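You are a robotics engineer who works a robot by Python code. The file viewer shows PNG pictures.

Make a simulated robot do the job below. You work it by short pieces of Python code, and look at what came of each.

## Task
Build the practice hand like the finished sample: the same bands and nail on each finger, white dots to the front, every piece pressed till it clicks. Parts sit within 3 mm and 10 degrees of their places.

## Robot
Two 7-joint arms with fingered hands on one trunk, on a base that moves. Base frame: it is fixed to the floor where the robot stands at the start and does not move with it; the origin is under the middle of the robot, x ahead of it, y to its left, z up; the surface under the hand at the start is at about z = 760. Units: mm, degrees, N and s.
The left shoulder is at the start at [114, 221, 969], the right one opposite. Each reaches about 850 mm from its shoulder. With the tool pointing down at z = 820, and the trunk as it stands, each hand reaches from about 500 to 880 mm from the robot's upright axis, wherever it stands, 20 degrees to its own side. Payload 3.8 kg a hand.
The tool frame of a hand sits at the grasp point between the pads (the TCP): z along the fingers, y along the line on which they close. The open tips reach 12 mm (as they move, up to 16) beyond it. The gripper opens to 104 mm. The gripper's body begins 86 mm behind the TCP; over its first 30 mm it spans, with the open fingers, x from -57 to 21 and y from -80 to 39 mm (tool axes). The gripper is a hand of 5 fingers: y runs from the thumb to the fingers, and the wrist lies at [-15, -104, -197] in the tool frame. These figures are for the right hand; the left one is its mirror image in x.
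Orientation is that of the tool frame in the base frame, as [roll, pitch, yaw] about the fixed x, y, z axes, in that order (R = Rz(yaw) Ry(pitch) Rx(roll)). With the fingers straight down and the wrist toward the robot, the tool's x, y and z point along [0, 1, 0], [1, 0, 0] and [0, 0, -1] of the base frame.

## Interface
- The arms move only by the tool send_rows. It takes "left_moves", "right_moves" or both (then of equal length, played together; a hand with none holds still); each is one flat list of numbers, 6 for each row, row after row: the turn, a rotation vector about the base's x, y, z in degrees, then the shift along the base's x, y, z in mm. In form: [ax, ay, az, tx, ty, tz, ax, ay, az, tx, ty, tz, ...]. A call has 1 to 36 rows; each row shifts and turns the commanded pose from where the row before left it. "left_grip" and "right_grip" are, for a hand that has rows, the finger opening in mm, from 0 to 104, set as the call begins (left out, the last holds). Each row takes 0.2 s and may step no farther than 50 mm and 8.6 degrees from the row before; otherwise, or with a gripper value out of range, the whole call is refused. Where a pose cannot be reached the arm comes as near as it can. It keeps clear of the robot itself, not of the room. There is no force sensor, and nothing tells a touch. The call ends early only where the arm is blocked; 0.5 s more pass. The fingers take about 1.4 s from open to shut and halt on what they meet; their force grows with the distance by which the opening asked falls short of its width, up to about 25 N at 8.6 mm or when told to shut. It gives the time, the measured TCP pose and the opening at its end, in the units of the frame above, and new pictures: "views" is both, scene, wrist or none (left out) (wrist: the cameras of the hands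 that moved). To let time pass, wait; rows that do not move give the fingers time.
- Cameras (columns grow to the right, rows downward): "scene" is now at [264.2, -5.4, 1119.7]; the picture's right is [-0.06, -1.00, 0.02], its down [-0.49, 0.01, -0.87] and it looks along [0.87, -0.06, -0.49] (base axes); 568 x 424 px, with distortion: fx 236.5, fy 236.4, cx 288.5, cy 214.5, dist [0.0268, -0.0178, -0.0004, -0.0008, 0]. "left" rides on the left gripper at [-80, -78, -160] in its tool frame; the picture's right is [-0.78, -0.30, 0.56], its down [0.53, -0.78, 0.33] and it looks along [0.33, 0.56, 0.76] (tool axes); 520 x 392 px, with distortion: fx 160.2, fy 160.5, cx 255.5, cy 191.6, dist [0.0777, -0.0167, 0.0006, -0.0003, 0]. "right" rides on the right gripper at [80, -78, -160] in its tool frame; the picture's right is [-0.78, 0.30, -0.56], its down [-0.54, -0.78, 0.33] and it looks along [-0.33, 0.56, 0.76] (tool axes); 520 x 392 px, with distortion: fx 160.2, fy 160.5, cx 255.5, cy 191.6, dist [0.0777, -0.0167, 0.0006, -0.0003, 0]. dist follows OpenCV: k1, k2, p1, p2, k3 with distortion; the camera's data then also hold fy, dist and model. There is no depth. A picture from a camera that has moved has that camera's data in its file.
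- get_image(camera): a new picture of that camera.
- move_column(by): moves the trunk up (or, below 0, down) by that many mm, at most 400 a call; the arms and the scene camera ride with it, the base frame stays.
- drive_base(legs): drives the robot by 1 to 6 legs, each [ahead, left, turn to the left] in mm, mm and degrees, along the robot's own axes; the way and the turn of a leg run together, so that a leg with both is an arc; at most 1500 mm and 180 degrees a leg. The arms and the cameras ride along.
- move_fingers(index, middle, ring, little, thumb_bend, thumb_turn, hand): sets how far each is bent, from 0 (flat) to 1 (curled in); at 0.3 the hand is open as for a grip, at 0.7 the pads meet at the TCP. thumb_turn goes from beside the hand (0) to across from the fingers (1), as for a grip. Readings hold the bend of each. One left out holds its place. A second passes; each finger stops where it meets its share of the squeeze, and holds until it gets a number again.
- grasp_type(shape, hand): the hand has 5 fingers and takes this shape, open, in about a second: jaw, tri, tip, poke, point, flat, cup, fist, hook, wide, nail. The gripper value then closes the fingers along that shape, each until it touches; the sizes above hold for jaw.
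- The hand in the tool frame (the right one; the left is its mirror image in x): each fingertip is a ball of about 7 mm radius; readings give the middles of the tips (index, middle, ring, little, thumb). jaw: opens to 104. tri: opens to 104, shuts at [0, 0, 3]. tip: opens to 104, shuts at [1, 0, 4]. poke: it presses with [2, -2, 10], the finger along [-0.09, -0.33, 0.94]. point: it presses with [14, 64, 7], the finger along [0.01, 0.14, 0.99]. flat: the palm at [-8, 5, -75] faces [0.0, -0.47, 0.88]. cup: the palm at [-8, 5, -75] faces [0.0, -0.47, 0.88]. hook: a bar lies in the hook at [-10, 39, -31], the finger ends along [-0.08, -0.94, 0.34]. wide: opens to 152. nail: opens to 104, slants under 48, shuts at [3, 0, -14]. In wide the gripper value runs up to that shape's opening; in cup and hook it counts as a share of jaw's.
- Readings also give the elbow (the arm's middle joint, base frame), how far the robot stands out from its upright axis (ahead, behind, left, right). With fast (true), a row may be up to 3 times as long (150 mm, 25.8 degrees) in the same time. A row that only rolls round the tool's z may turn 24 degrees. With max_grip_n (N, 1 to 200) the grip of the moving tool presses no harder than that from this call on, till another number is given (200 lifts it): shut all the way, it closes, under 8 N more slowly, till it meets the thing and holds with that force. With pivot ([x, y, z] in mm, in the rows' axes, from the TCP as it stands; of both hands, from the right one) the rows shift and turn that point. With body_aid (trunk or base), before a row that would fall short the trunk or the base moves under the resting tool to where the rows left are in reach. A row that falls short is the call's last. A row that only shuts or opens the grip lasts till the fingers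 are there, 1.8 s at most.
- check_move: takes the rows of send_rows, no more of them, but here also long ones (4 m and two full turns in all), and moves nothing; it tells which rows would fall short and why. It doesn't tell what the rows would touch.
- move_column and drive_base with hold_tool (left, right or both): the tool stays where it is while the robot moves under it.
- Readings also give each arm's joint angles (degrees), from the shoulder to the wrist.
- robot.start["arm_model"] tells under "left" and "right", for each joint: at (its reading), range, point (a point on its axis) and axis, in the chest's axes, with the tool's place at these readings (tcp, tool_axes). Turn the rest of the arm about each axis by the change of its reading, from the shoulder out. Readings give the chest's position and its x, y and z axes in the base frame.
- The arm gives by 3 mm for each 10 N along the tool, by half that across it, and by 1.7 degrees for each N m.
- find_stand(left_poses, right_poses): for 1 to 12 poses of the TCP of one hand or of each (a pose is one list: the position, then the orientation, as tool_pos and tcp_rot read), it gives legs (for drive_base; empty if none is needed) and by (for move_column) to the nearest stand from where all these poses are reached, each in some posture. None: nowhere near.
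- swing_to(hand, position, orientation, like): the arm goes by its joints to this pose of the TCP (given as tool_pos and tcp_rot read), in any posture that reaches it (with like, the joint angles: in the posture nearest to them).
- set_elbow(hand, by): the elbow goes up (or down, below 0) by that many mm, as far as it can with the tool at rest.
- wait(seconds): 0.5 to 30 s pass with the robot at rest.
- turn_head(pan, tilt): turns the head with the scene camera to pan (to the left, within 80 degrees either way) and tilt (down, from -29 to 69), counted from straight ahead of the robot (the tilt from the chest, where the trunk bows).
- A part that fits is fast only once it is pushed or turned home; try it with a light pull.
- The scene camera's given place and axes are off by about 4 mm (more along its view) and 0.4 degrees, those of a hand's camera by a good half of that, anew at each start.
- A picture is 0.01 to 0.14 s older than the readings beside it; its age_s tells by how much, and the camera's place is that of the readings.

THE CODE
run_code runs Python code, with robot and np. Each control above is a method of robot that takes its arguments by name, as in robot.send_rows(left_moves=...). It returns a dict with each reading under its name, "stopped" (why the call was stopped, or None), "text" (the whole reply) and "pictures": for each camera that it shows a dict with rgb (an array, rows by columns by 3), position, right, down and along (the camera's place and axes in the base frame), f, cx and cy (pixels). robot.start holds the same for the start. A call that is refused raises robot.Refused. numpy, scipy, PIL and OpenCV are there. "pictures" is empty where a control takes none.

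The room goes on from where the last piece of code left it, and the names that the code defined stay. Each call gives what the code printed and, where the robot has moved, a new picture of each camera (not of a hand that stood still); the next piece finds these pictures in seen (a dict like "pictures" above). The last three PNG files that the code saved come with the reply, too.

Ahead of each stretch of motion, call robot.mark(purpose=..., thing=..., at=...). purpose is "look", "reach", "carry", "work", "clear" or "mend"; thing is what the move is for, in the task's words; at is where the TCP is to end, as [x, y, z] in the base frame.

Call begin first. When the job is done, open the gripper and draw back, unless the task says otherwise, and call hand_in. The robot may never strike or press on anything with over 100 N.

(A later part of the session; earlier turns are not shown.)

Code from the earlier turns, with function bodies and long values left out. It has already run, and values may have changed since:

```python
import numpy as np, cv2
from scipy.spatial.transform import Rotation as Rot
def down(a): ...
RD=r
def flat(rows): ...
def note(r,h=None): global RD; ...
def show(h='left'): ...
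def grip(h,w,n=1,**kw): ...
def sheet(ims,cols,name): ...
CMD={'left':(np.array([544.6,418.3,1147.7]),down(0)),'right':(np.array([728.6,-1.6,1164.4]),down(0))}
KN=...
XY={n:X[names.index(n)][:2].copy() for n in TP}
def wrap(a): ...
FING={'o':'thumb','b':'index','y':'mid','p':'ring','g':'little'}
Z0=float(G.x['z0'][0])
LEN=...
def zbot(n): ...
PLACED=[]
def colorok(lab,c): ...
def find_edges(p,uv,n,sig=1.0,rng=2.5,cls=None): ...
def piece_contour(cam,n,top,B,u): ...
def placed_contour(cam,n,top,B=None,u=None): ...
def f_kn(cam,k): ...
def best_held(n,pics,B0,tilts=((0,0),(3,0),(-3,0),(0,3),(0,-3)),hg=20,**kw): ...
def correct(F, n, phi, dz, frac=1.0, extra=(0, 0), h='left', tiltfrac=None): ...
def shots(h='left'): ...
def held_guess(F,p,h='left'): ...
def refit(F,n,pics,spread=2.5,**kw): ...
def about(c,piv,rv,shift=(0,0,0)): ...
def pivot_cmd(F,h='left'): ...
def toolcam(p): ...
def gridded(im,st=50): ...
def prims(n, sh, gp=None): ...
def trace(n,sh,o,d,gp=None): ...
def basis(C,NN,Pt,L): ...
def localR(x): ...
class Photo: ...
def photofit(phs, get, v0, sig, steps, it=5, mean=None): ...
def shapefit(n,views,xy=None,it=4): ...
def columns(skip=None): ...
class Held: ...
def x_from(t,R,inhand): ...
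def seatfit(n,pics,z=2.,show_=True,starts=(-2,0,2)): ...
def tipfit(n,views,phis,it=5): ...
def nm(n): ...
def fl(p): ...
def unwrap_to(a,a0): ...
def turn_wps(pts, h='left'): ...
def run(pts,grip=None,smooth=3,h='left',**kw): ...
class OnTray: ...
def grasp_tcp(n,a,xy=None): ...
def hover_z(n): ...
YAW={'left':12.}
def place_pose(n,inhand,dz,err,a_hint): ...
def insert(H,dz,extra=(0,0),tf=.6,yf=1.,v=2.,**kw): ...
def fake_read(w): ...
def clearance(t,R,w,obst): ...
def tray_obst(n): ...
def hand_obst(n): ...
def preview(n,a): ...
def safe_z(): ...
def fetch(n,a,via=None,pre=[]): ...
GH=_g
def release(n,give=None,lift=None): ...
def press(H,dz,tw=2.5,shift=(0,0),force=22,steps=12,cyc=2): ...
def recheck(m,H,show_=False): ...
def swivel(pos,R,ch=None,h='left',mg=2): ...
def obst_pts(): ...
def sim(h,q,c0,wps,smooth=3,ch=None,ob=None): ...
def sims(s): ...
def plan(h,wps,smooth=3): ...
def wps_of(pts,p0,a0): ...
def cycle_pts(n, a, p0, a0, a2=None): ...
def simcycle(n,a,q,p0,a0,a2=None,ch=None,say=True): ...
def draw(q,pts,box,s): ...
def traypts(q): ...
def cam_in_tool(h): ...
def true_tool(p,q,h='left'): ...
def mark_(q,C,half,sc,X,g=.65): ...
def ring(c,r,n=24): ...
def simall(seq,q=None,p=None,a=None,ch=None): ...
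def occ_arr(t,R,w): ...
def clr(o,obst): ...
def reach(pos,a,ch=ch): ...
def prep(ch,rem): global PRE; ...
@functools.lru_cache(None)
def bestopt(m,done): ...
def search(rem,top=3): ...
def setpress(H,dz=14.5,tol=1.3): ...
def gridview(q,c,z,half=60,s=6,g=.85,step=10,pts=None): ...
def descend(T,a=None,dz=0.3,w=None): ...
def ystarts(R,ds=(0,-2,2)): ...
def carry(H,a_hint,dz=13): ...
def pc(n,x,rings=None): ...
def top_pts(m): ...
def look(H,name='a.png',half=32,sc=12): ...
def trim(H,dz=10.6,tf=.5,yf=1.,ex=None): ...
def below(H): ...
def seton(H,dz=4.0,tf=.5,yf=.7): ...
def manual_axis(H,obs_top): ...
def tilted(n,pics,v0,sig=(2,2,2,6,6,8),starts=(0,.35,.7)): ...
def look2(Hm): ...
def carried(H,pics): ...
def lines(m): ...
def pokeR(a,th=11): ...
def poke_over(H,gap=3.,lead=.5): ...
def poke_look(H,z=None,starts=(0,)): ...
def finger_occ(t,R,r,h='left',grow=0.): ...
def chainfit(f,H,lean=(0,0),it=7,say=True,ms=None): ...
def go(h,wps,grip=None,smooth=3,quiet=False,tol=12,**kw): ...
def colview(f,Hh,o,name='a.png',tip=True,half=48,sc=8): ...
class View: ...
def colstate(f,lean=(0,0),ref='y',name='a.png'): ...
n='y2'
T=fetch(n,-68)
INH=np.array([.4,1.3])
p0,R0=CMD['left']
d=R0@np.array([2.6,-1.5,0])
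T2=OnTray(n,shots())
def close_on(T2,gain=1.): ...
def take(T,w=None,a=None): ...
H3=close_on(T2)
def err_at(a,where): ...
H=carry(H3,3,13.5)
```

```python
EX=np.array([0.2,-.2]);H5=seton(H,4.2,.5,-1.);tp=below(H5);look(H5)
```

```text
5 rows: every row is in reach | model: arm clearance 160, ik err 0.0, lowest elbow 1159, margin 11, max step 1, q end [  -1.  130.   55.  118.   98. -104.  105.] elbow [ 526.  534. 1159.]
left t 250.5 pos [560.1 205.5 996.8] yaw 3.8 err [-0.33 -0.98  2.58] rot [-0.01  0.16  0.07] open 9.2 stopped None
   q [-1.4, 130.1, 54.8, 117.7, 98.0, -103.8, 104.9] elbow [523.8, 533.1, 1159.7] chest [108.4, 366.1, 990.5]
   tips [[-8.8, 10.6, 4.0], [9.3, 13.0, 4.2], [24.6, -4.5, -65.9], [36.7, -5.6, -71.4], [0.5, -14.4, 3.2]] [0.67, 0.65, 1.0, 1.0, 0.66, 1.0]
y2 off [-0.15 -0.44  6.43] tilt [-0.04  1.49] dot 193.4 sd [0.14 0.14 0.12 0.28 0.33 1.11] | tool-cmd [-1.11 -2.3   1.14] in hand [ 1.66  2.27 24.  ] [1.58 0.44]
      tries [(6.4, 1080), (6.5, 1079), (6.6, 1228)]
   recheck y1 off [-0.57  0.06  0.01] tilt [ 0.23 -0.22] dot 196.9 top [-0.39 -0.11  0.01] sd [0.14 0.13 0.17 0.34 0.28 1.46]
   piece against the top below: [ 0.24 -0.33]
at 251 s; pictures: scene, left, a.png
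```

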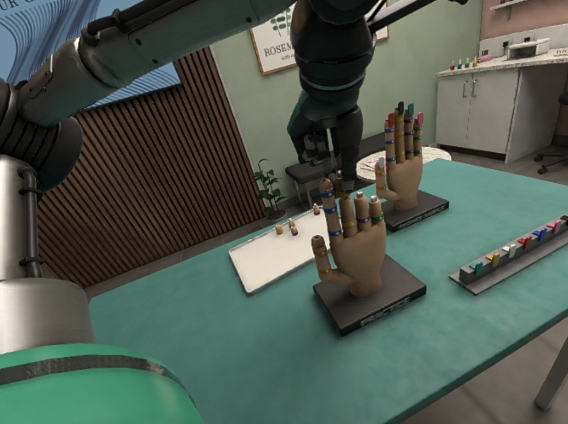

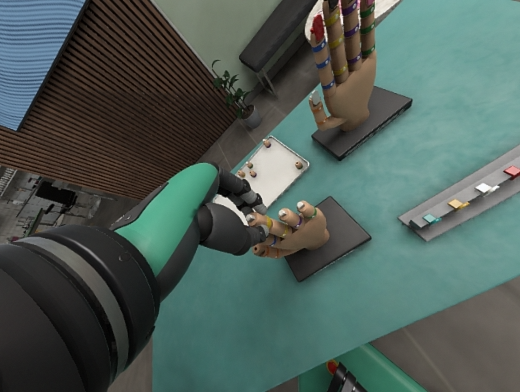

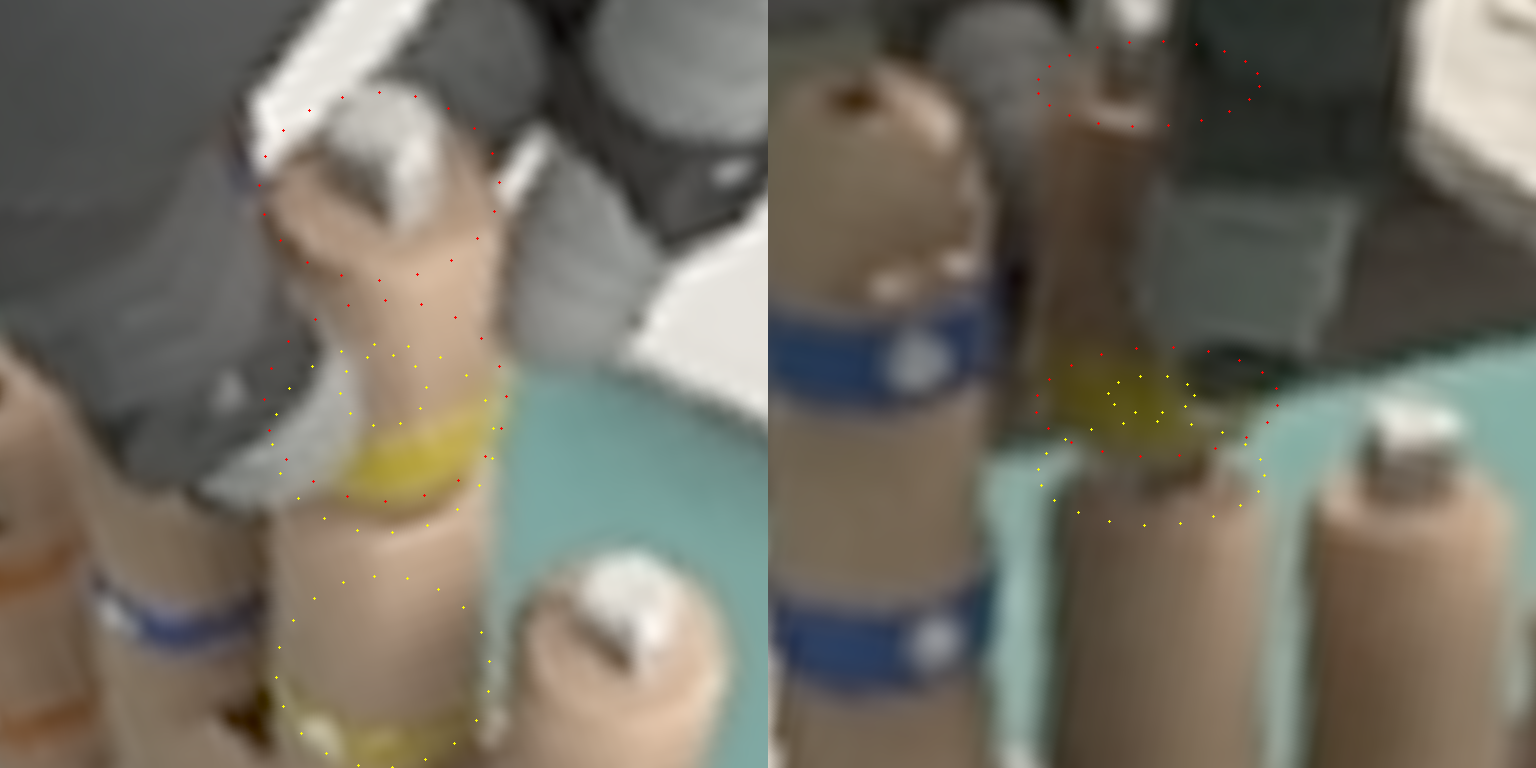

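```python
src='''
def press(H,dz,tw=2.,shift=(0,0),force=22,steps=6,cyc=1,z=None):
    c0=CMD['left'];piv=c0[0]+H.x[:3]-H.t
    w=[about(c0,piv,(0,0,t),(shift[0]*f,shift[1]*f,-dz*f)) for f,t in zip(np.linspace(0,1,steps+1)[1:],tw*np.sin(np.linspace(0,2*np.pi*cyc,steps+1)[1:]))]
    rows=[];c=c0
    for p,R in w: rows.append(np.r_[Rot.from_matrix(R@c[1].T).as_rotvec(degrees=True),p-c[0]]);c=(p,R)
    t=robot.check_move(left_moves=flat(rows))['text']
    if 'every row is in reach' not in t: raise RuntimeError(t)
    r=robot.send_rows(left_moves=flat(rows),max_grip_n=force);CMD['left']=c;note(r,'left');show()
    k=KN[FING[H.n[0]]];z=H.off[2] if z is None else z;zs=sorted({round(min(z,v),1) for v in(.5,2.8,5.2)})
    return Held(H.n,shots(),x0=np.r_[k[:2]+EX,zbot(H.n)+1.5,H.x[3:5]*.5,H.x[5]],sig=(1.5,1.5,4,2.5,2.5,5),it=8,starts=[np.array([0,0,d-1.5,0,0,0]) for d in zs])
def steady(H):
    T_=np.array(RD['left_fingertips']);return np.abs(H.x[3:5]).max()<4.5 and T_[0,1]>4.5 and T_[1,1]-T_[0,1]<7.5
'''
open('lib24.py','w').write(src);exec(src)
H6=press(H5,7,shift=(.4,-.3),force=18);look(H6,'b.png')
if steady(H6):
    H7=press(H6,6.5,shift=(.4,0),force=22);below(H7);look(H7)
```

```text
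left t 252.1 pos [558.8 205.1 992.2] yaw 3.6 err [-2.03 -1.08  4.98] rot [-0.28 -0.46 -0.13] open 10.7 stopped None
   q [-1.3, 129.9, 54.4, 118.6, 97.3, -103.2, 105.4] elbow [525.5, 533.6, 1158.2] chest [108.3, 366.1, 989.6]
   tips [[-8.6, 10.3, 3.6], [7.1, 13.0, 4.0], [24.6, -4.5, -65.9], [36.7, -5.6, -71.4], [-0.5, -12.7, 2.7]] [0.68, 0.65, 1.0, 1.0, 0.66, 1.0]
y2 off [-0.82  0.16  3.94] tilt [ 1.62 -0.58] dot 188.4 sd [0.21 0.15 0.1  0.41 0.31 1.47] | tool-cmd [-2.08 -1.87  4.53] in hand [ 2.29  1.98 22.88] [-0.94  2.5 ]
      tries [(3.3, 962), (3.8, 945), (4.0, 943)]
left t 253.7 pos [559.2 204.3 986.7] yaw 3.7 err [-2.03 -1.88  5.98] rot [-0.27 -0.56 -0.03] open 10.7 stopped None
   q [-1.5, 129.9, 53.8, 119.2, 97.0, -102.7, 106.1] elbow [524.9, 533.4, 1158.6] chest [107.9, 366.1, 989.7]
   tips [[-8.4, 10.1, 3.8], [8.6, 12.9, 2.6], [24.6, -4.5, -65.9], [36.7, -5.6, -71.4], [-0.4, -12.8, 1.9]] [0.68, 0.66, 1.0, 1.0, 0.65, 1.0]
y2 off [-0.54 -0.01 -0.81] tilt [ 2.05 -0.19] dot 189.2 sd [0.19 0.15 0.12 0.38 0.33 1.68] | tool-cmd [-2.39 -2.27  5.99] in hand [ 2.51  2.14 22.6 ] [-0.62  3.09]
      tries [(-0.8, 1035), (0.4, 1084), (0.7, 1139)]
   recheck y1 off [-0.76  0.13 -0.12] tilt [1.13 0.1 ] dot 197.0 top [ 0.13  0.21 -0.12] sd [0.18 0.14 0.2  0.53 0.33 1.45]
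   piece against the top below: [-0.67 -0.22]
at 254 s; pictures: scene, left, b.png, a.png
```

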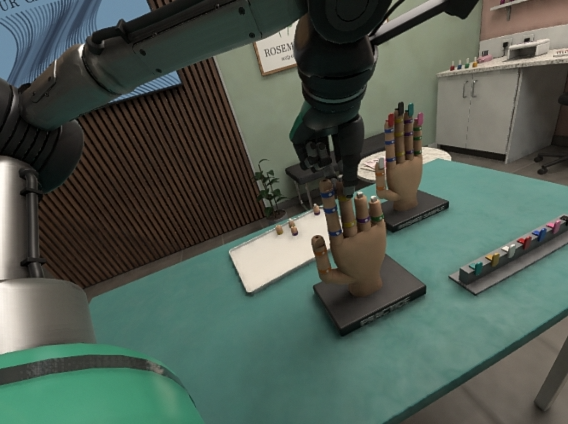

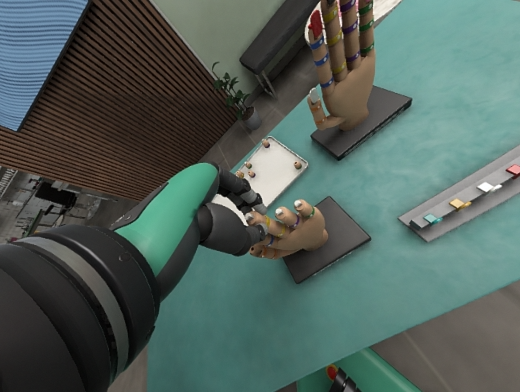

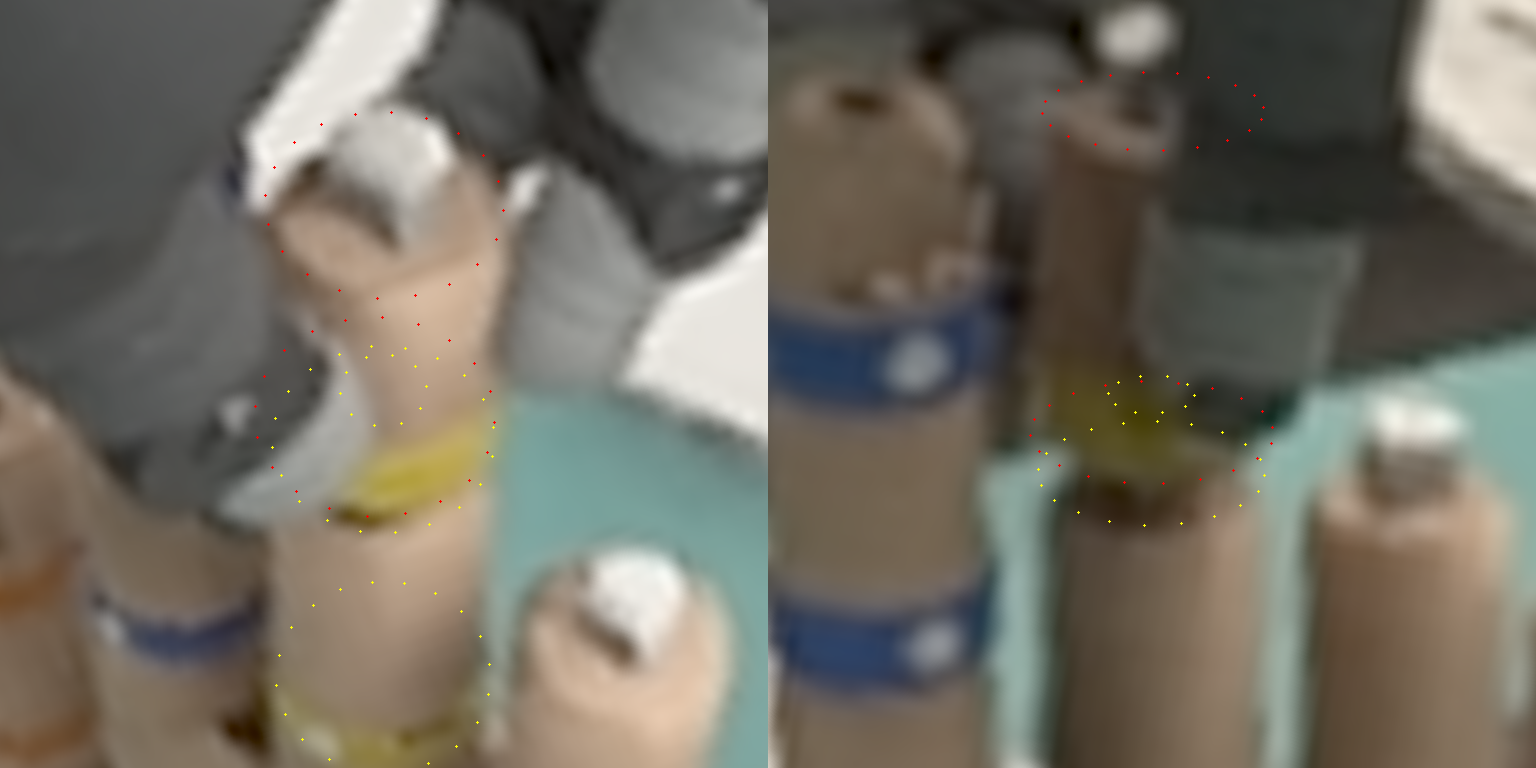

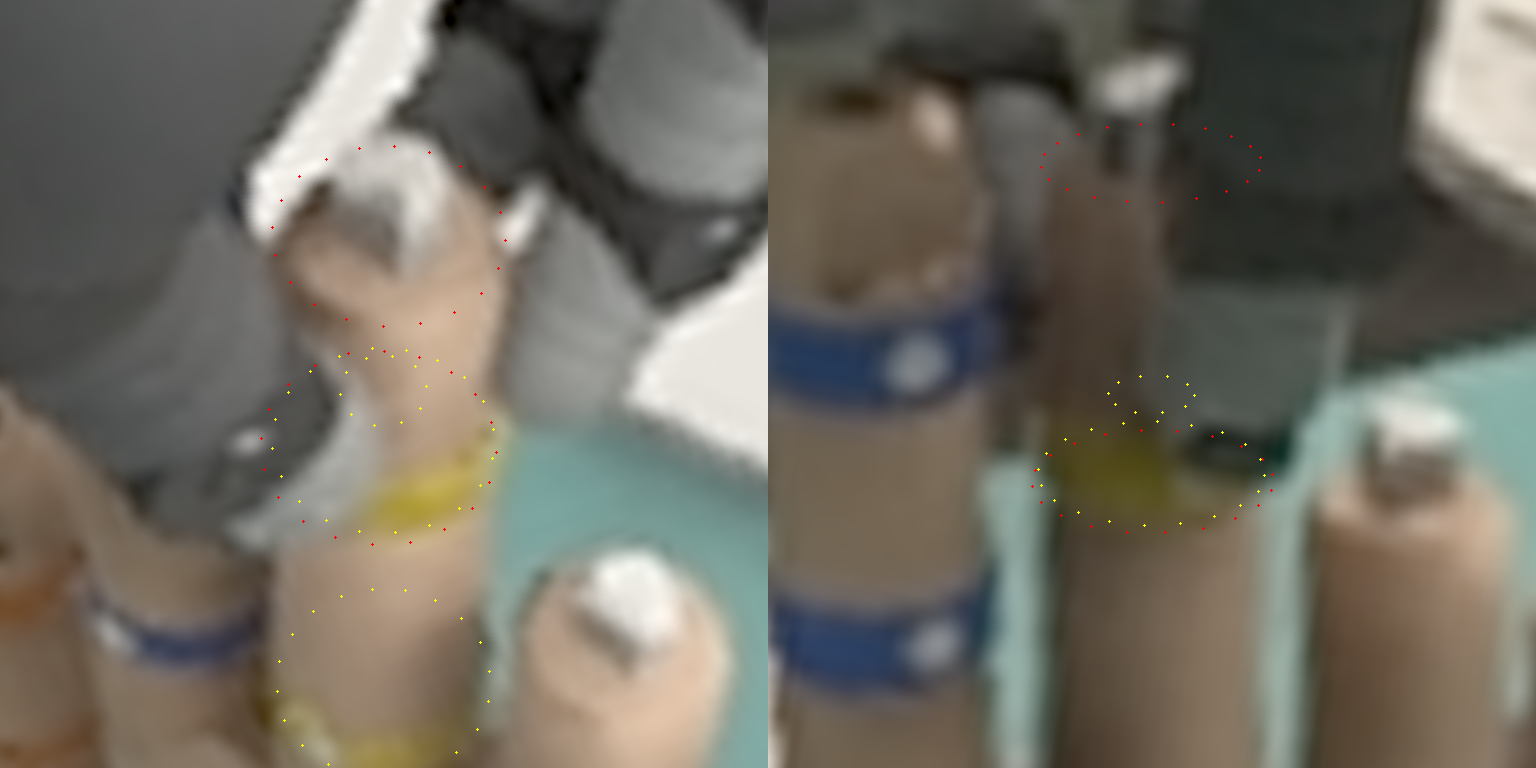

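```python
src='''
def release(n,give=None,w=None,dx=0.):
    give=RD['left_tool_pos'][2]-CMD['left'][0][2] if give is None else give
    p0,R0=CMD['left'];a=YAW['left'];zs=max(safe_z(),zbot(n)+LEN[n]+8+16+10)
    robot.mark(purpose="clear",thing=nm(n),at=fl([p0[0],p0[1],zs]))
    go('left',[(p0+[dx,0,give],R0,4)],smooth=1,quiet=True);p0=CMD['left'][0];w=w or RD['left_opening']+14
    wp=[(p0+[0,0,.6],R0,.3),(p0+[0,0,14],R0,9),(np.r_[p0[:2],zs],down(a),22)]
    if not plan('left',wp,2): raise RuntimeError('reach')
    go('left',wp,grip=w,smooth=2,quiet=True);PLACED.append(n)
    return survey(n)
def survey(n,fs='bypg'):
    V=View(shots(),n);V.o={f:chainfit(f,V) for f in fs};colview(n[0],V,V.o[n[0]],tip=False,half=56,sc=7);return V
'''
open('lib25.py','w').write(src);exec(src)
V=release('y2',6,dx=-.6)
```

```text
7 rows: every row is in reach | model: arm clearance 153, ik err 0.2, lowest elbow 1159, margin 8, max step 3, q end [   1.  132.   57.  111.  101. -107.  100.] elbow [ 515.  532. 1173.]
   tool-cmd [-0.7  -2.47 -1.53]
    b1 foot [-0.85 -0.16 -0.03] tilt [1.15 0.48] dot 188.8 top [-0.05  0.17 -0.04] cost 0.90
    b2 foot [-0.5  -0.06  0.55] tilt [-0.08  0.91] dot 195.8 top [-0.53  0.34  0.55] cost 0.73
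    b3 foot [-0.17 -0.25  0.28] tilt [-0.37  2.14] dot 192.3 top [-0.33  0.66  0.26] cost 0.61
    y1 foot [-0.9  -0.05  0.03] tilt [1.29 0.1 ] dot 196.3 top [0.11 0.03 0.02] cost 0.73
    y2 foot [-0.52 -0.41 -0.32] tilt [1.41 0.34] dot 187.5 top [ 0.2  -0.24 -0.33] cost 0.71
    p1 foot [-0.47 -0.1   0.01] tilt [0.76 0.18] dot 188.4 top [0.09 0.03 0.01] cost 0.74
    g1 foot [-0.1   0.02  0.37] tilt [2.22 2.7 ] dot 192.3 top [1.17 1.57 0.31] cost 0.88
at 257 s; pictures: scene, left, a.png
```

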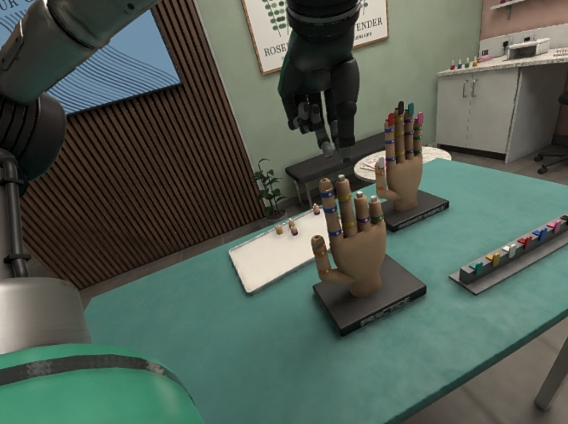

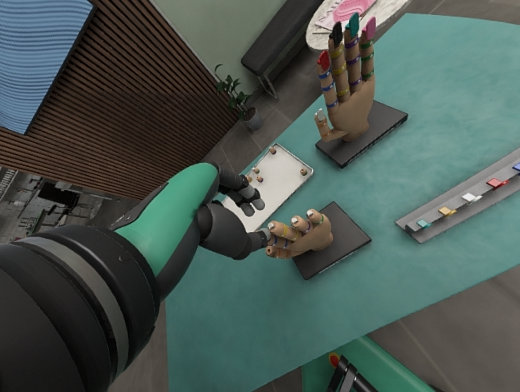

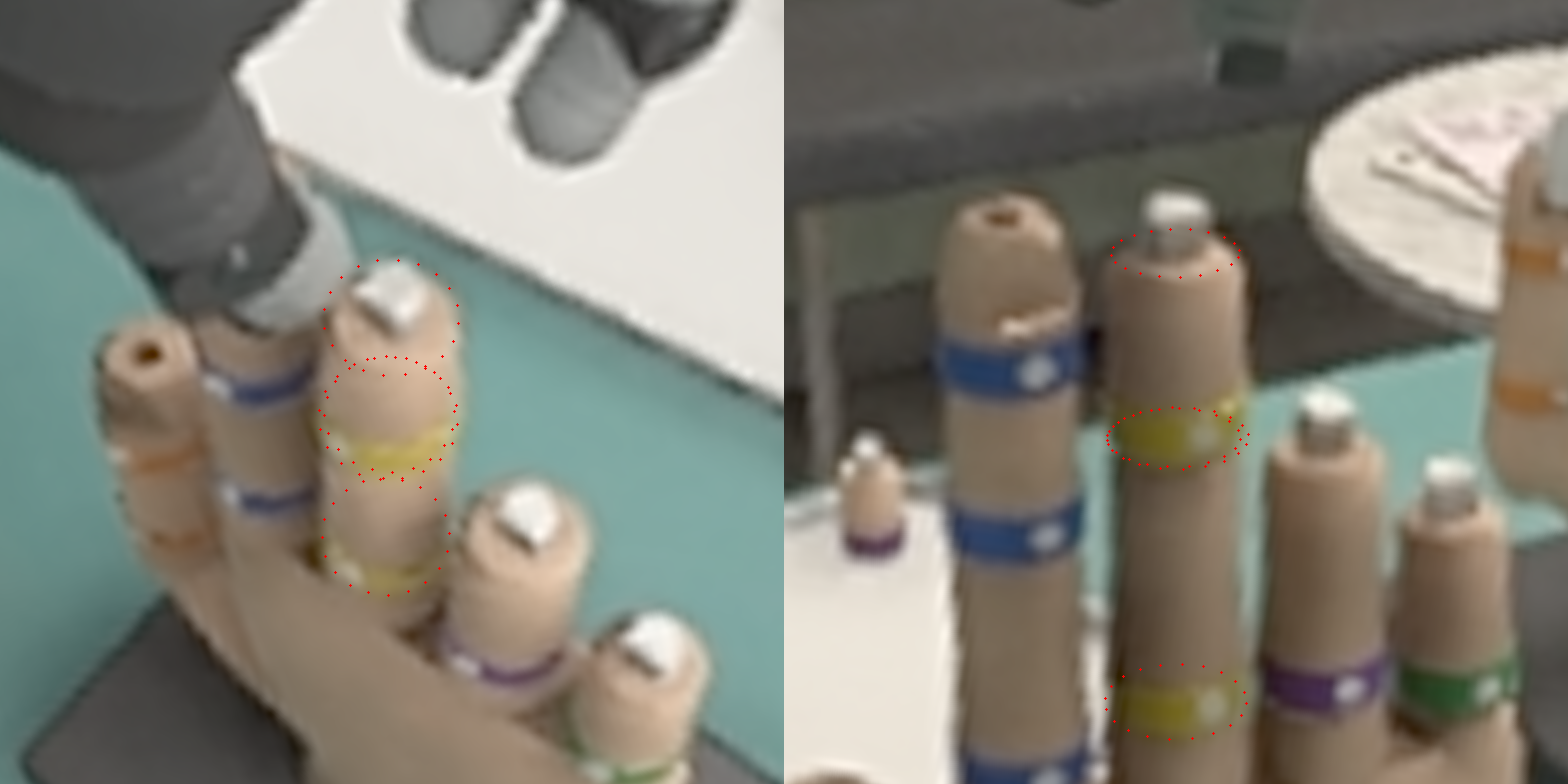

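```python
n='y3'
for a in (15,20,25,30): preview(n,a)
q_,p_,a_,s1,s2=simcycle(n,22,RD['left_joint angles'],CMD['left'][0],YAW['left'],22+173-360)
assert max(s1['err'],s2['err'])<1 and min(s1['ez'],s2['ez'])>930
T=fetch(n,22);sheet(T.ims(),4,'a.png')
g=grasp_tcp(n,22);fp=np.vstack([ring(g+down(22)@np.array(x),9) for x in np.array(RD['left_fingertips'])[[0,1,4]]]);gridview(T.Q[0],XY[n],Z0+7,pts=fp).save('b.png')
```

```text
y3 pick yaw 15 clear (np.float64(14.5), 'p3') | place yaw -172 clear shut (np.float64(4.7), 'b3') open (np.float64(8.1), 'b3')
y3 pick yaw 20 clear (np.float64(11.4), 'p3') | place yaw -167 clear shut (np.float64(5.8), 'b3') open (np.float64(9.6), 'b3')
y3 pick yaw 25 clear (np.float64(8.4), 'p3') | place yaw -162 clear shut (np.float64(7.0), 'b3') open (np.float64(11.1), 'b3')
y3 pick yaw 30 clear (np.float64(5.6), 'p3') | place yaw -157 clear shut (np.float64(8.2), 'b3') open (np.float64(12.6), 'b3')
  y3 a 22->-165 fetch: arm clearance 108, ik err 0.1, lowest elbow 1038, margin 8, max step 5, q end [-19. 107.  29.  93.  65. -77.  93.] elbow [ 571.  582. 1038.] 
      carry: arm clearance 158, ik err 0.3, lowest elbow 979, margin 6, max step 8, q end [ -14.  130.   56.   77.  158. -106.  -81.] elbow [ 550.  504. 1135.]
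14 rows: every row is in reach | model: arm clearance 108, ik err 0.3, lowest elbow 1043, margin 8, max step 4, q end [-15. 107.  30.  92.  66. -80.  90.] elbow [ 569.  585. 1043.]
left t 260.5 pos [846.7 334.4 809.3] yaw 21.8 err [-2.02 -1.22  0.2 ] rot [-0.15  0.37 -0.2 ] open 29.6 stopped None
   q [-10.5, 110.9, 23.1, 92.2, 70.1, -77.4, 90.9] elbow [565.8, 581.0, 1059.2] chest [109.9, 365.0, 990.2]
   tips [[-9.0, 22.3, 3.8], [8.8, 22.8, 4.1], [24.9, -6.5, -56.4], [36.6, -8.0, -62.4], [0.6, -24.6, 2.4]] [0.58, 0.58, 0.95, 0.96, 0.58, 1.0]
y3 moved [0.25 0.21] dot 19.5 (was 19.4) sd [0.05 0.05 1.18] tool-cmd [-0.85 -1.83  0.27] in hand [ 1.59  3.19 47.47]
at 261 s; pictures: scene, left, a.png, b.png
```

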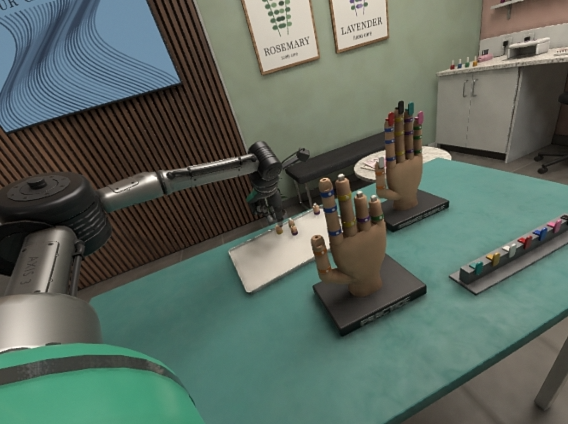

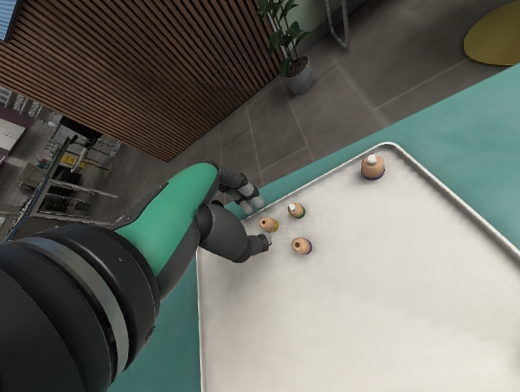

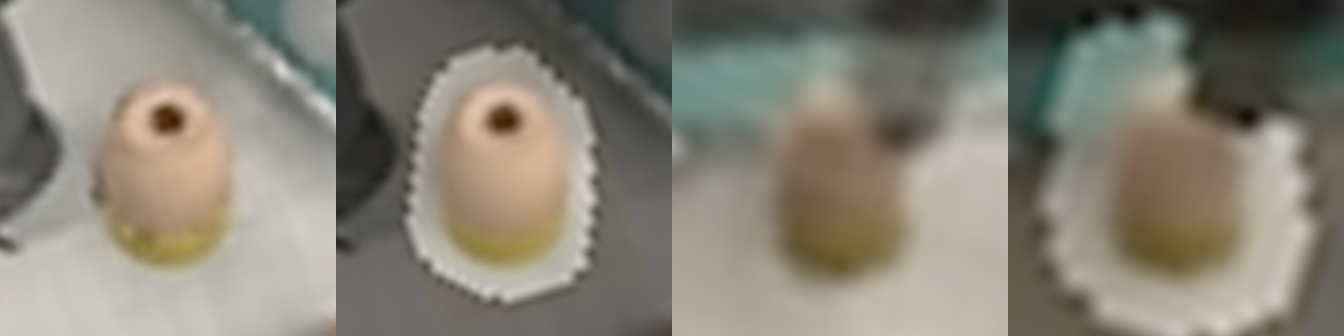

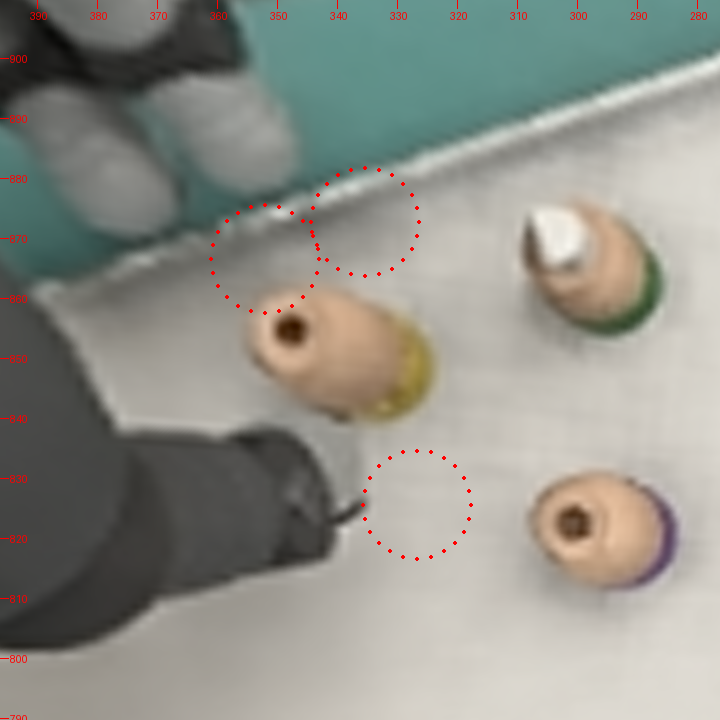

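```python
T2,H3=take(T,26);sheet(H3.ims(28,7),4,'a.png')
```

```text
5 rows: every row is in reach | model: arm clearance 158, ik err 0.1, lowest elbow 1052, margin 36, max step 1, q end [-14. 110.  22.  93.  68. -74.  94.] elbow [ 569.  579. 1052.]
left t 261.9 pos [851.2 336.  781. ] yaw 21.8 err [ 1.3  -1.45  0.97] rot [-0.2   0.24 -0.2 ] open 27.4 stopped None
   q [-13.9, 110.8, 22.3, 92.0, 68.7, -74.0, 93.2] elbow [569.1, 579.2, 1051.3] chest [109.4, 365.0, 990.2]
   tips [[-7.8, 20.5, 2.7], [9.1, 19.8, 3.3], [26.0, -7.1, -54.6], [36.6, -7.8, -60.6], [0.3, -20.8, 3.6]] [0.61, 0.6, 0.95, 0.96, 0.6, 1.0]
y3 moved [ 0.04 -0.02] dot 19.6 (was 19.4) sd [0.06 0.07 1.15] tool-cmd [ 0.47 -1.54  0.4 ] in hand [ 0.57 -0.31 18.53]
left t 263.6 pos [848.7 334.3 780.2] yaw 21.8 err [-0.24 -2.95  0.17] rot [-0.15  0.37 -0.2 ] open 11.6 stopped None
   q [-13.7, 110.6, 22.2, 92.3, 68.7, -74.2, 93.3] elbow [567.3, 577.5, 1049.0] chest [109.9, 364.9, 990.1]
   tips [[-9.4, 10.8, 3.9], [9.7, 9.7, 3.8], [25.2, -6.7, -56.0], [35.8, -8.2, -61.5], [-0.1, -16.9, 3.8]] [0.67, 0.68, 0.96, 0.97, 0.64, 1.0]
y3 off [ 287.71  130.17 -233.12] tilt [1.21 1.28] dot 20.8 sd [0.27 0.24 0.34 0.67 0.57 3.23] | tool-cmd [ 0.37 -1.68  0.08] in hand [ 0.95  0.66 19.18] [0.72 1.29]
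      tries [(-232.9, 384), (-233.1, 383), (-232.9, 459)]
at 264 s; pictures: scene, left, a.png
```

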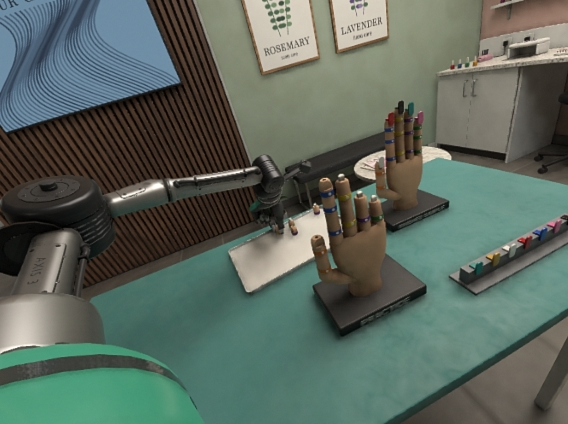

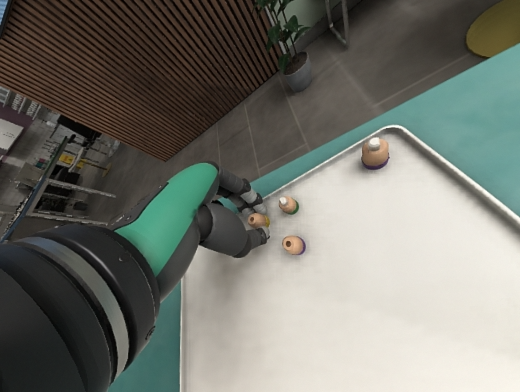

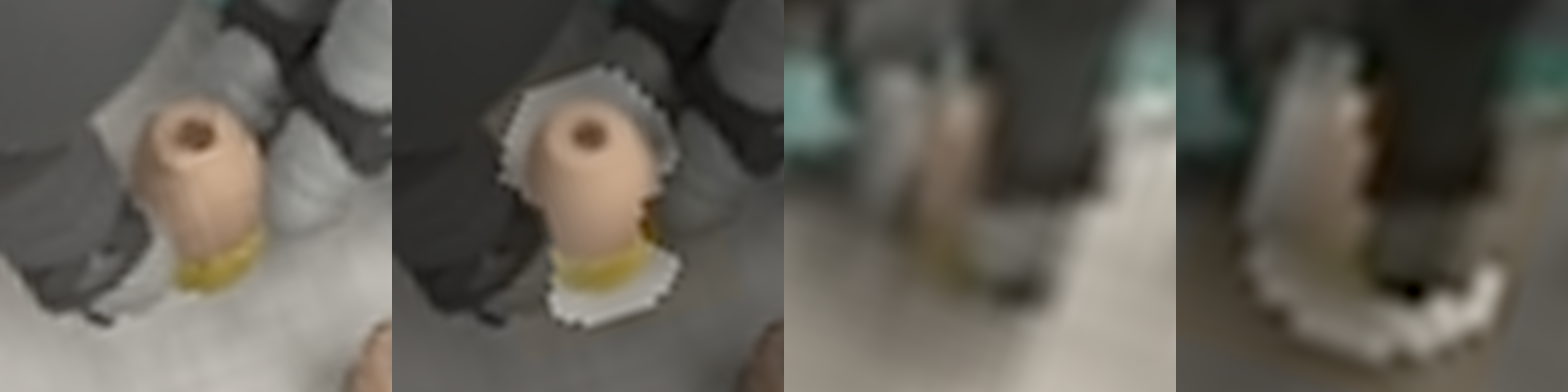

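```python
H3.inhand=(H3.inhand[0]+[0,1.2,-.4],H3.inhand[1])
H=carry(H3,-165,14);tp=below(H);look(H)
```

```text
30 rows: every row is in reach | model: arm clearance 159, ik err 0.1, lowest elbow 972, margin 4, max step 9, q end [ -11.  129.   49.   81.  159. -103.  -85.] elbow [ 548.  511. 1136.]
left t 270.0 pos [ 562.3  205.4 1026.2] yaw -166.9 err [-0.37 -3.13 -1.83] rot [ 0.44 -0.1  -0.11] open 10.7 stopped None
   q [-12.8, 129.5, 51.2, 80.5, 158.6, -103.4, -84.8] elbow [550.0, 508.2, 1132.2] chest [109.0, 365.3, 988.9]
   tips [[-9.1, 9.2, 3.8], [9.4, 11.2, 4.2], [24.5, -4.4, -65.0], [36.4, -6.3, -71.2], [0.5, -15.1, 3.2]] [0.68, 0.67, 1.0, 1.0, 0.64, 1.0]
y3 off [ 1.04 -1.89 12.8 ] tilt [-2.33 -3.62] dot 190.1 sd [0.27 0.22 0.24 0.61 0.48 3.48] | tool-cmd [ 0.97 -2.17 -1.95] in hand [ 1.67  1.22 19.22] [2.59 3.02]
      tries [(12.8, 390), (13.1, 396), (12.7, 390)]
   recheck y2 off [-0.08 -0.08  0.23] tilt [-1.51  0.46] dot 189.5 top [-0.85  0.15  0.21] sd [0.14 0.15 0.12 0.45 0.42 1.88]
   piece against the top below: [ 1.89 -2.04]
at 270 s; pictures: scene, left, a.png
```

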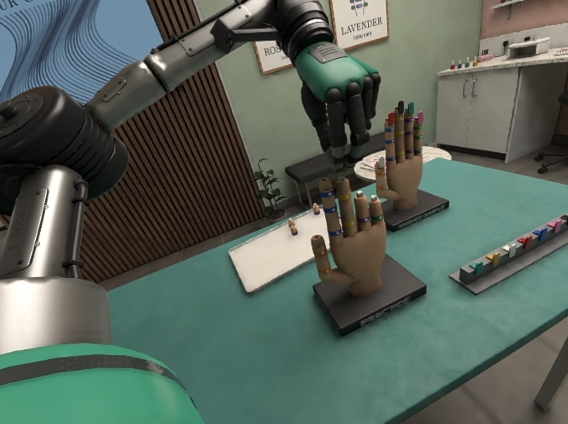

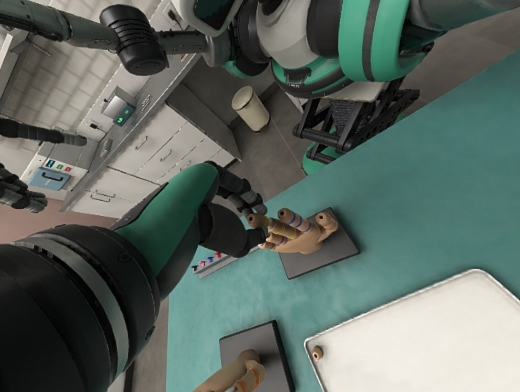

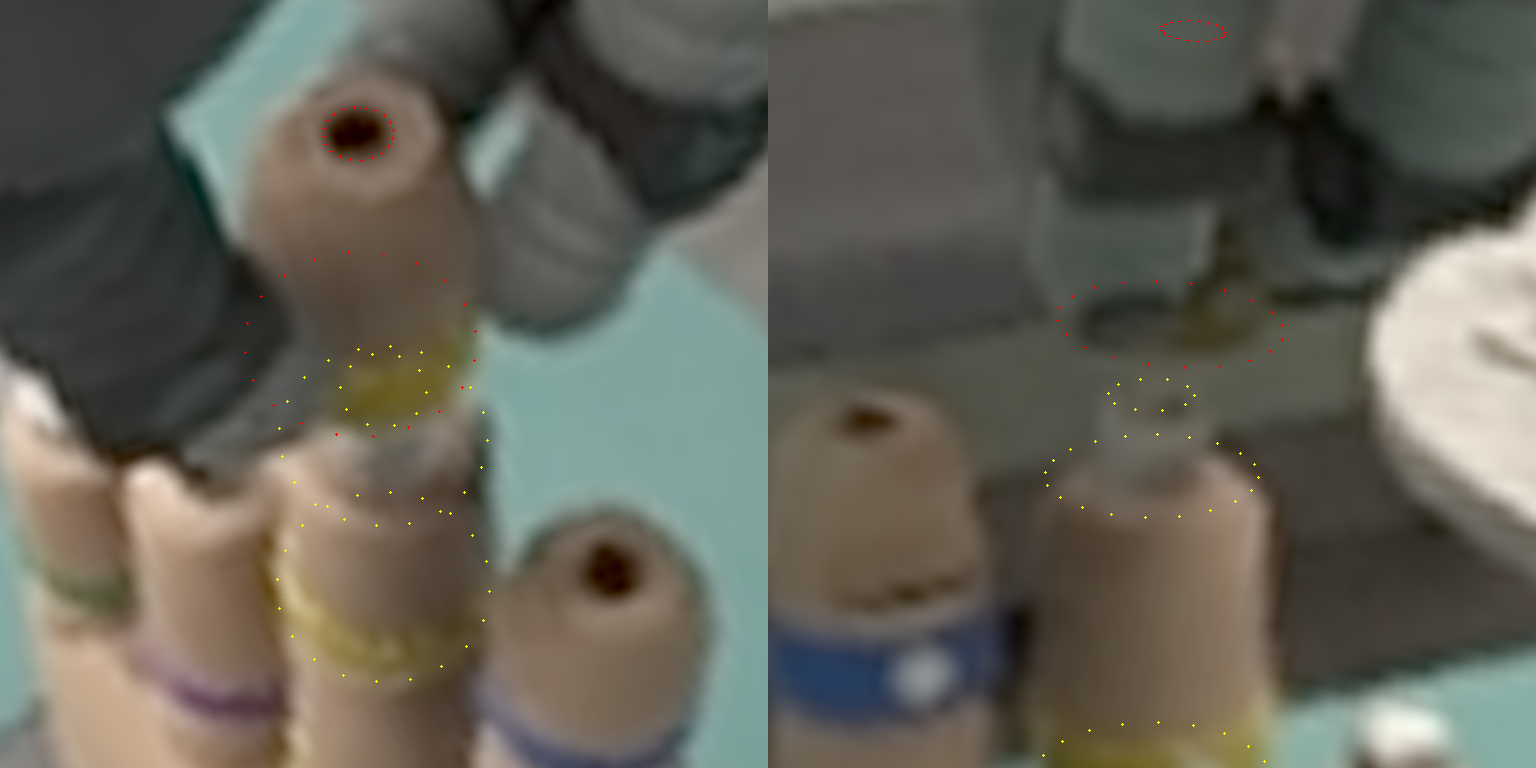

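```python
EX=np.array([-.6,.1]);H=trim(H,11,.6,0.);tp=below(H);look(H)
```

```text
y3 off [ 0.45  0.55 10.93] tilt [-2.78 -0.82] dot 188.2 sd [0.26 0.24 0.2  0.63 0.58 3.01] | tool-cmd [ 0.97 -2.37 -3.4 ] in hand [ 1.24  0.11 17.8 ] [1.76 4.68]
      tries [(10.9, 321), (11.0, 321), (11.0, 320)]
   recheck y2 off [-0.55 -0.05 -0.17] tilt [ 0.98 -0.09] dot 188.6 top [-0.05 -0.1  -0.17] sd [0.14 0.15 0.11 0.44 0.39 1.83]
   piece against the top below: [0.5  0.65]
at 271 s; pictures: scene, a.png
```

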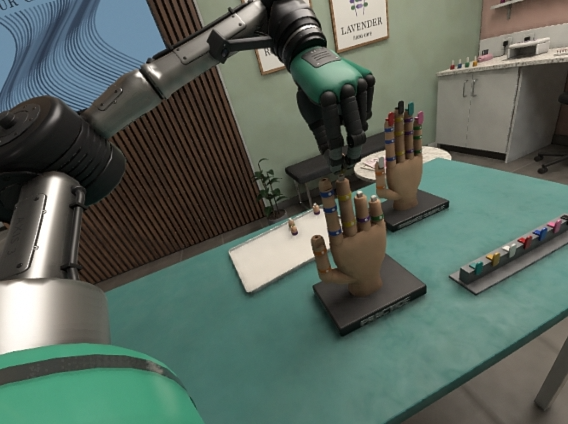

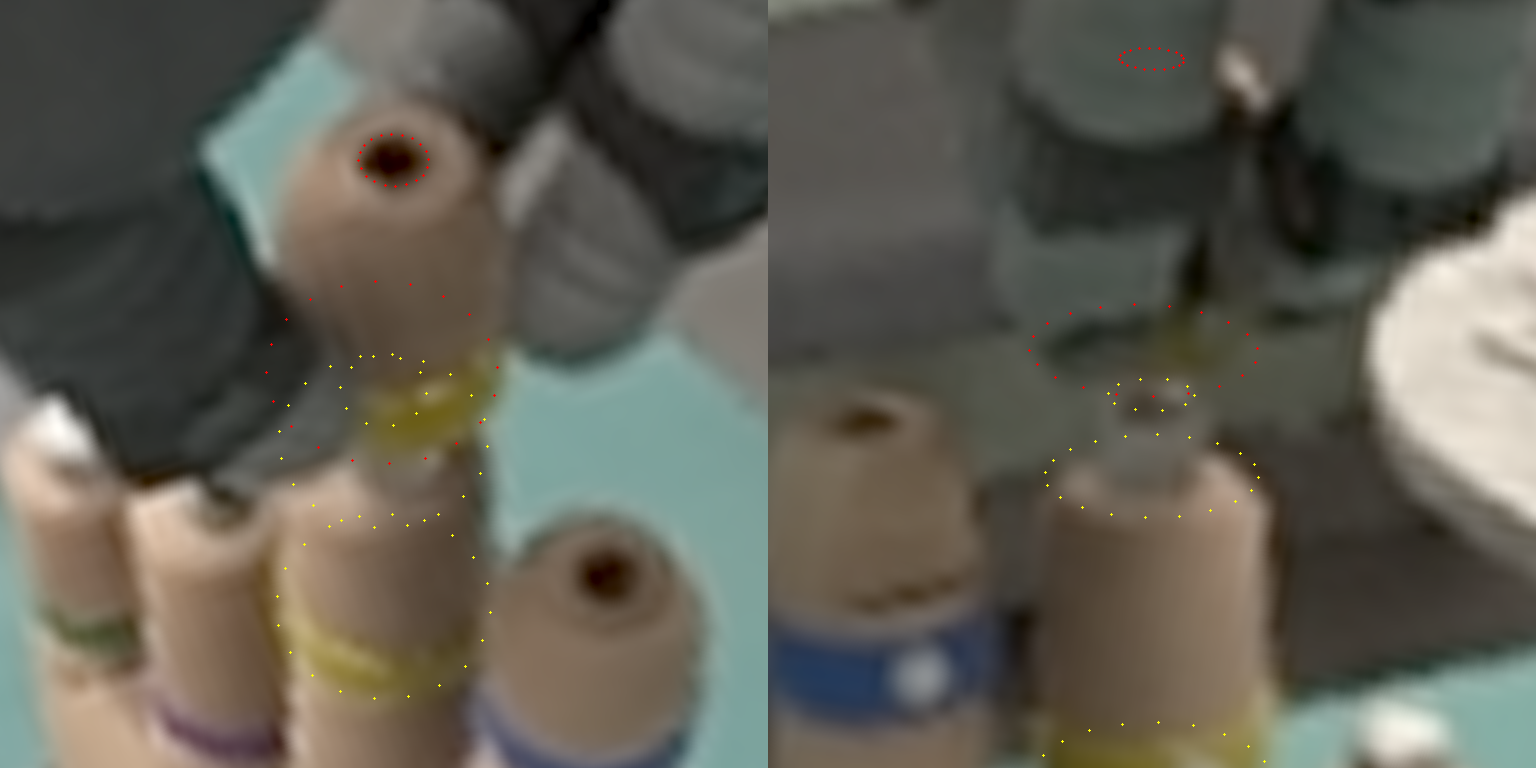

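```python
H=Held(n,H.pics,inhand=(np.array([1.5,.8,18.8]),H.inhand[1]),sig=(1.5,1.5,.25,2,2,3),it=8)
EX=np.array([-.3,0.]);H5=seton(H,4.6,.6,.4);tp=below(H5);look(H5)
```

```text
y3 off [ 0.38  0.23 10.2 ] tilt [-3.39 -1.31] dot 186.7 sd [0.29 0.24 0.18 0.71 0.62 2.57] | tool-cmd [ 0.97 -2.37 -3.4 ] in hand [ 1.52  0.22 18.54] [2.08 5.39]
5 rows: every row is in reach | model: arm clearance 174, ik err 0.1, lowest elbow 1119, margin 4, max step 1, q end [ -12.  125.   51.   83.  160. -100.  -84.] elbow [ 554.  527. 1119.]
left t 272.0 pos [ 561.5  209.1 1020.3] yaw -164.8 err [ 0.13 -2.2  -0.17] rot [ 0.1 -0.4 -0.2] open 11.2 stopped None
   q [-12.5, 125.3, 51.0, 83.2, 159.5, -100.4, -84.5] elbow [555.1, 526.9, 1122.8] chest [108.7, 365.3, 989.0]
   tips [[-9.1, 9.2, 3.8], [8.6, 9.7, 3.6], [24.5, -4.4, -65.0], [36.4, -6.3, -71.2], [0.4, -15.1, 2.5]] [0.68, 0.67, 1.0, 1.0, 0.64, 1.0]
y3 off [-0.13 -0.43  5.4 ] tilt [-1.23 -0.63] dot 187.4 sd [0.34 0.31 0.25 0.85 0.75 3.35] | tool-cmd [ 1.91 -1.71 -1.61] in hand [ 2.31  1.26 19.63] [2.29 5.02]
      tries [(5.4, 393), (5.4, 393), (5.4, 391)]
   recheck y2 off [-0.21  0.09 -0.26] tilt [0.39 1.22] dot 189.7 top [-0.01  0.71 -0.27] sd [0.2  0.16 0.13 0.67 0.43 1.88]
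   piece against the top below: [-0.12 -1.14]
at 272 s; pictures: scene, left, a.png
```

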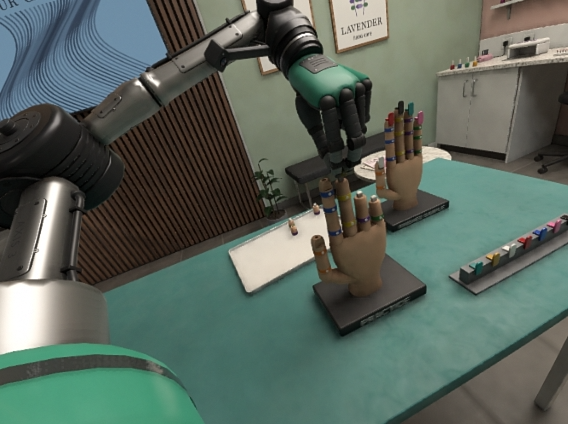

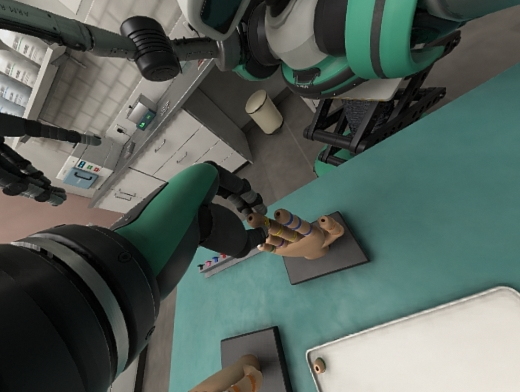

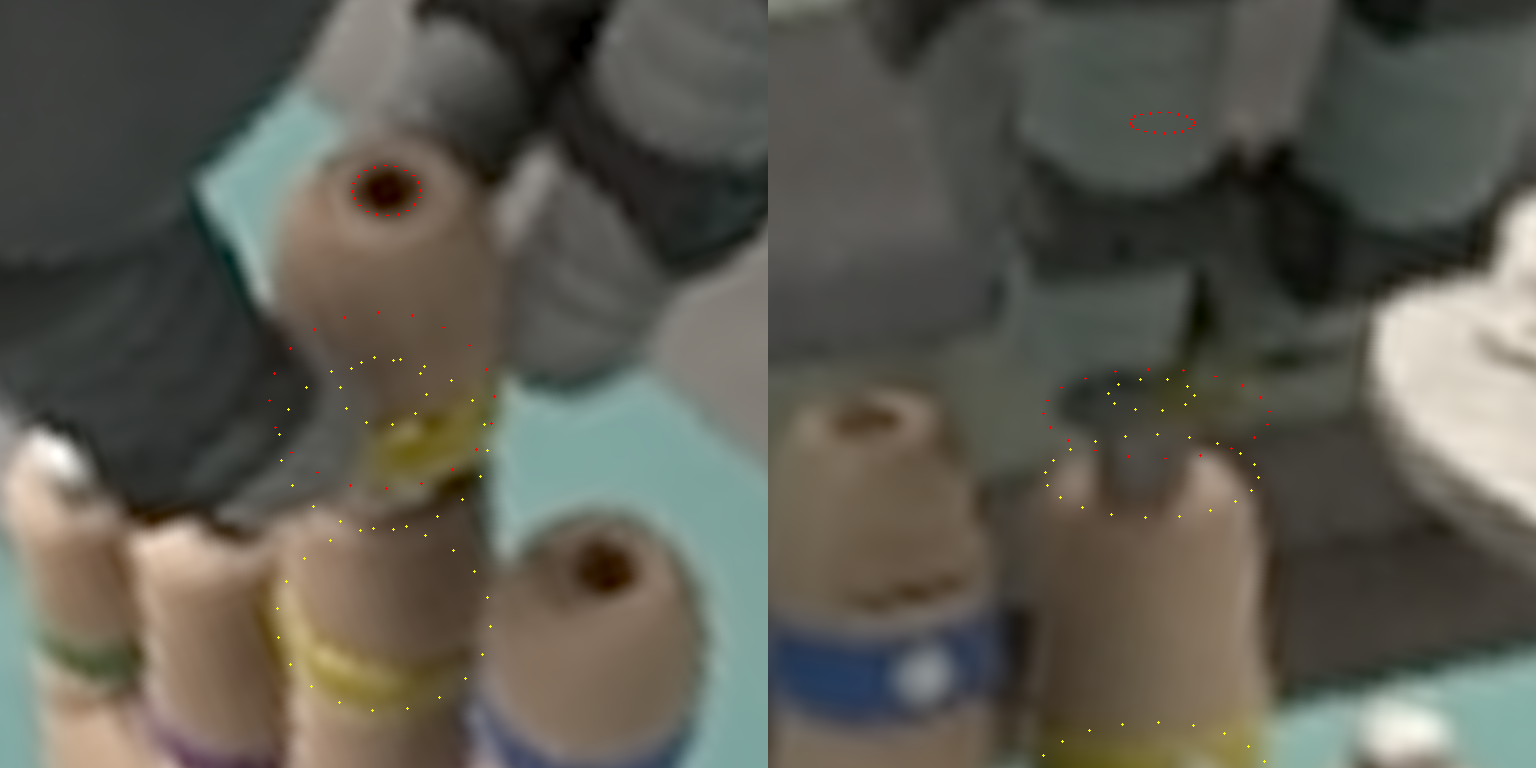

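```python
H5.off[2]=6.3;H6=press(H5,5,shift=(1.0,.3),force=13,z=6);below(H6);look(H6);print(steady(H6))
```

```text
left t 273.5 pos [ 561.2  209.2 1018.5] yaw -165.0 err [-1.17 -2.4   3.03] rot [-0.1  -0.04 -0.32] open 9.8 stopped None
   q [-13.0, 125.2, 51.1, 83.0, 159.6, -100.4, -84.9] elbow [554.9, 522.3, 1117.3] chest [107.8, 365.7, 989.5]
   tips [[-7.9, 10.4, 4.0], [8.6, 9.7, 3.6], [24.5, -4.4, -65.0], [36.4, -6.3, -71.2], [-0.5, -14.4, 2.2]] [0.68, 0.67, 1.0, 1.0, 0.65, 1.0]
y3 off [-0.03 -0.41  4.19] tilt [-0.72 -0.44] dot 186.7 sd [0.37 0.29 0.32 0.89 0.68 3.53] | tool-cmd [ 0.89 -2.14  1.45] in hand [ 2.12  1.01 18.9 ] [2.54 4.9 ]
      tries [(1.6, 387), (4.2, 369), (4.2, 368)]
   recheck y2 off [-0.03 -0.11 -0.07] tilt [1.24 0.81] dot 188.4 top [ 0.6   0.3  -0.08] sd [0.18 0.17 0.16 0.66 0.52 1.89]
   piece against the top below: [-0.62 -0.71]
True
at 273 s; pictures: scene, a.png
```

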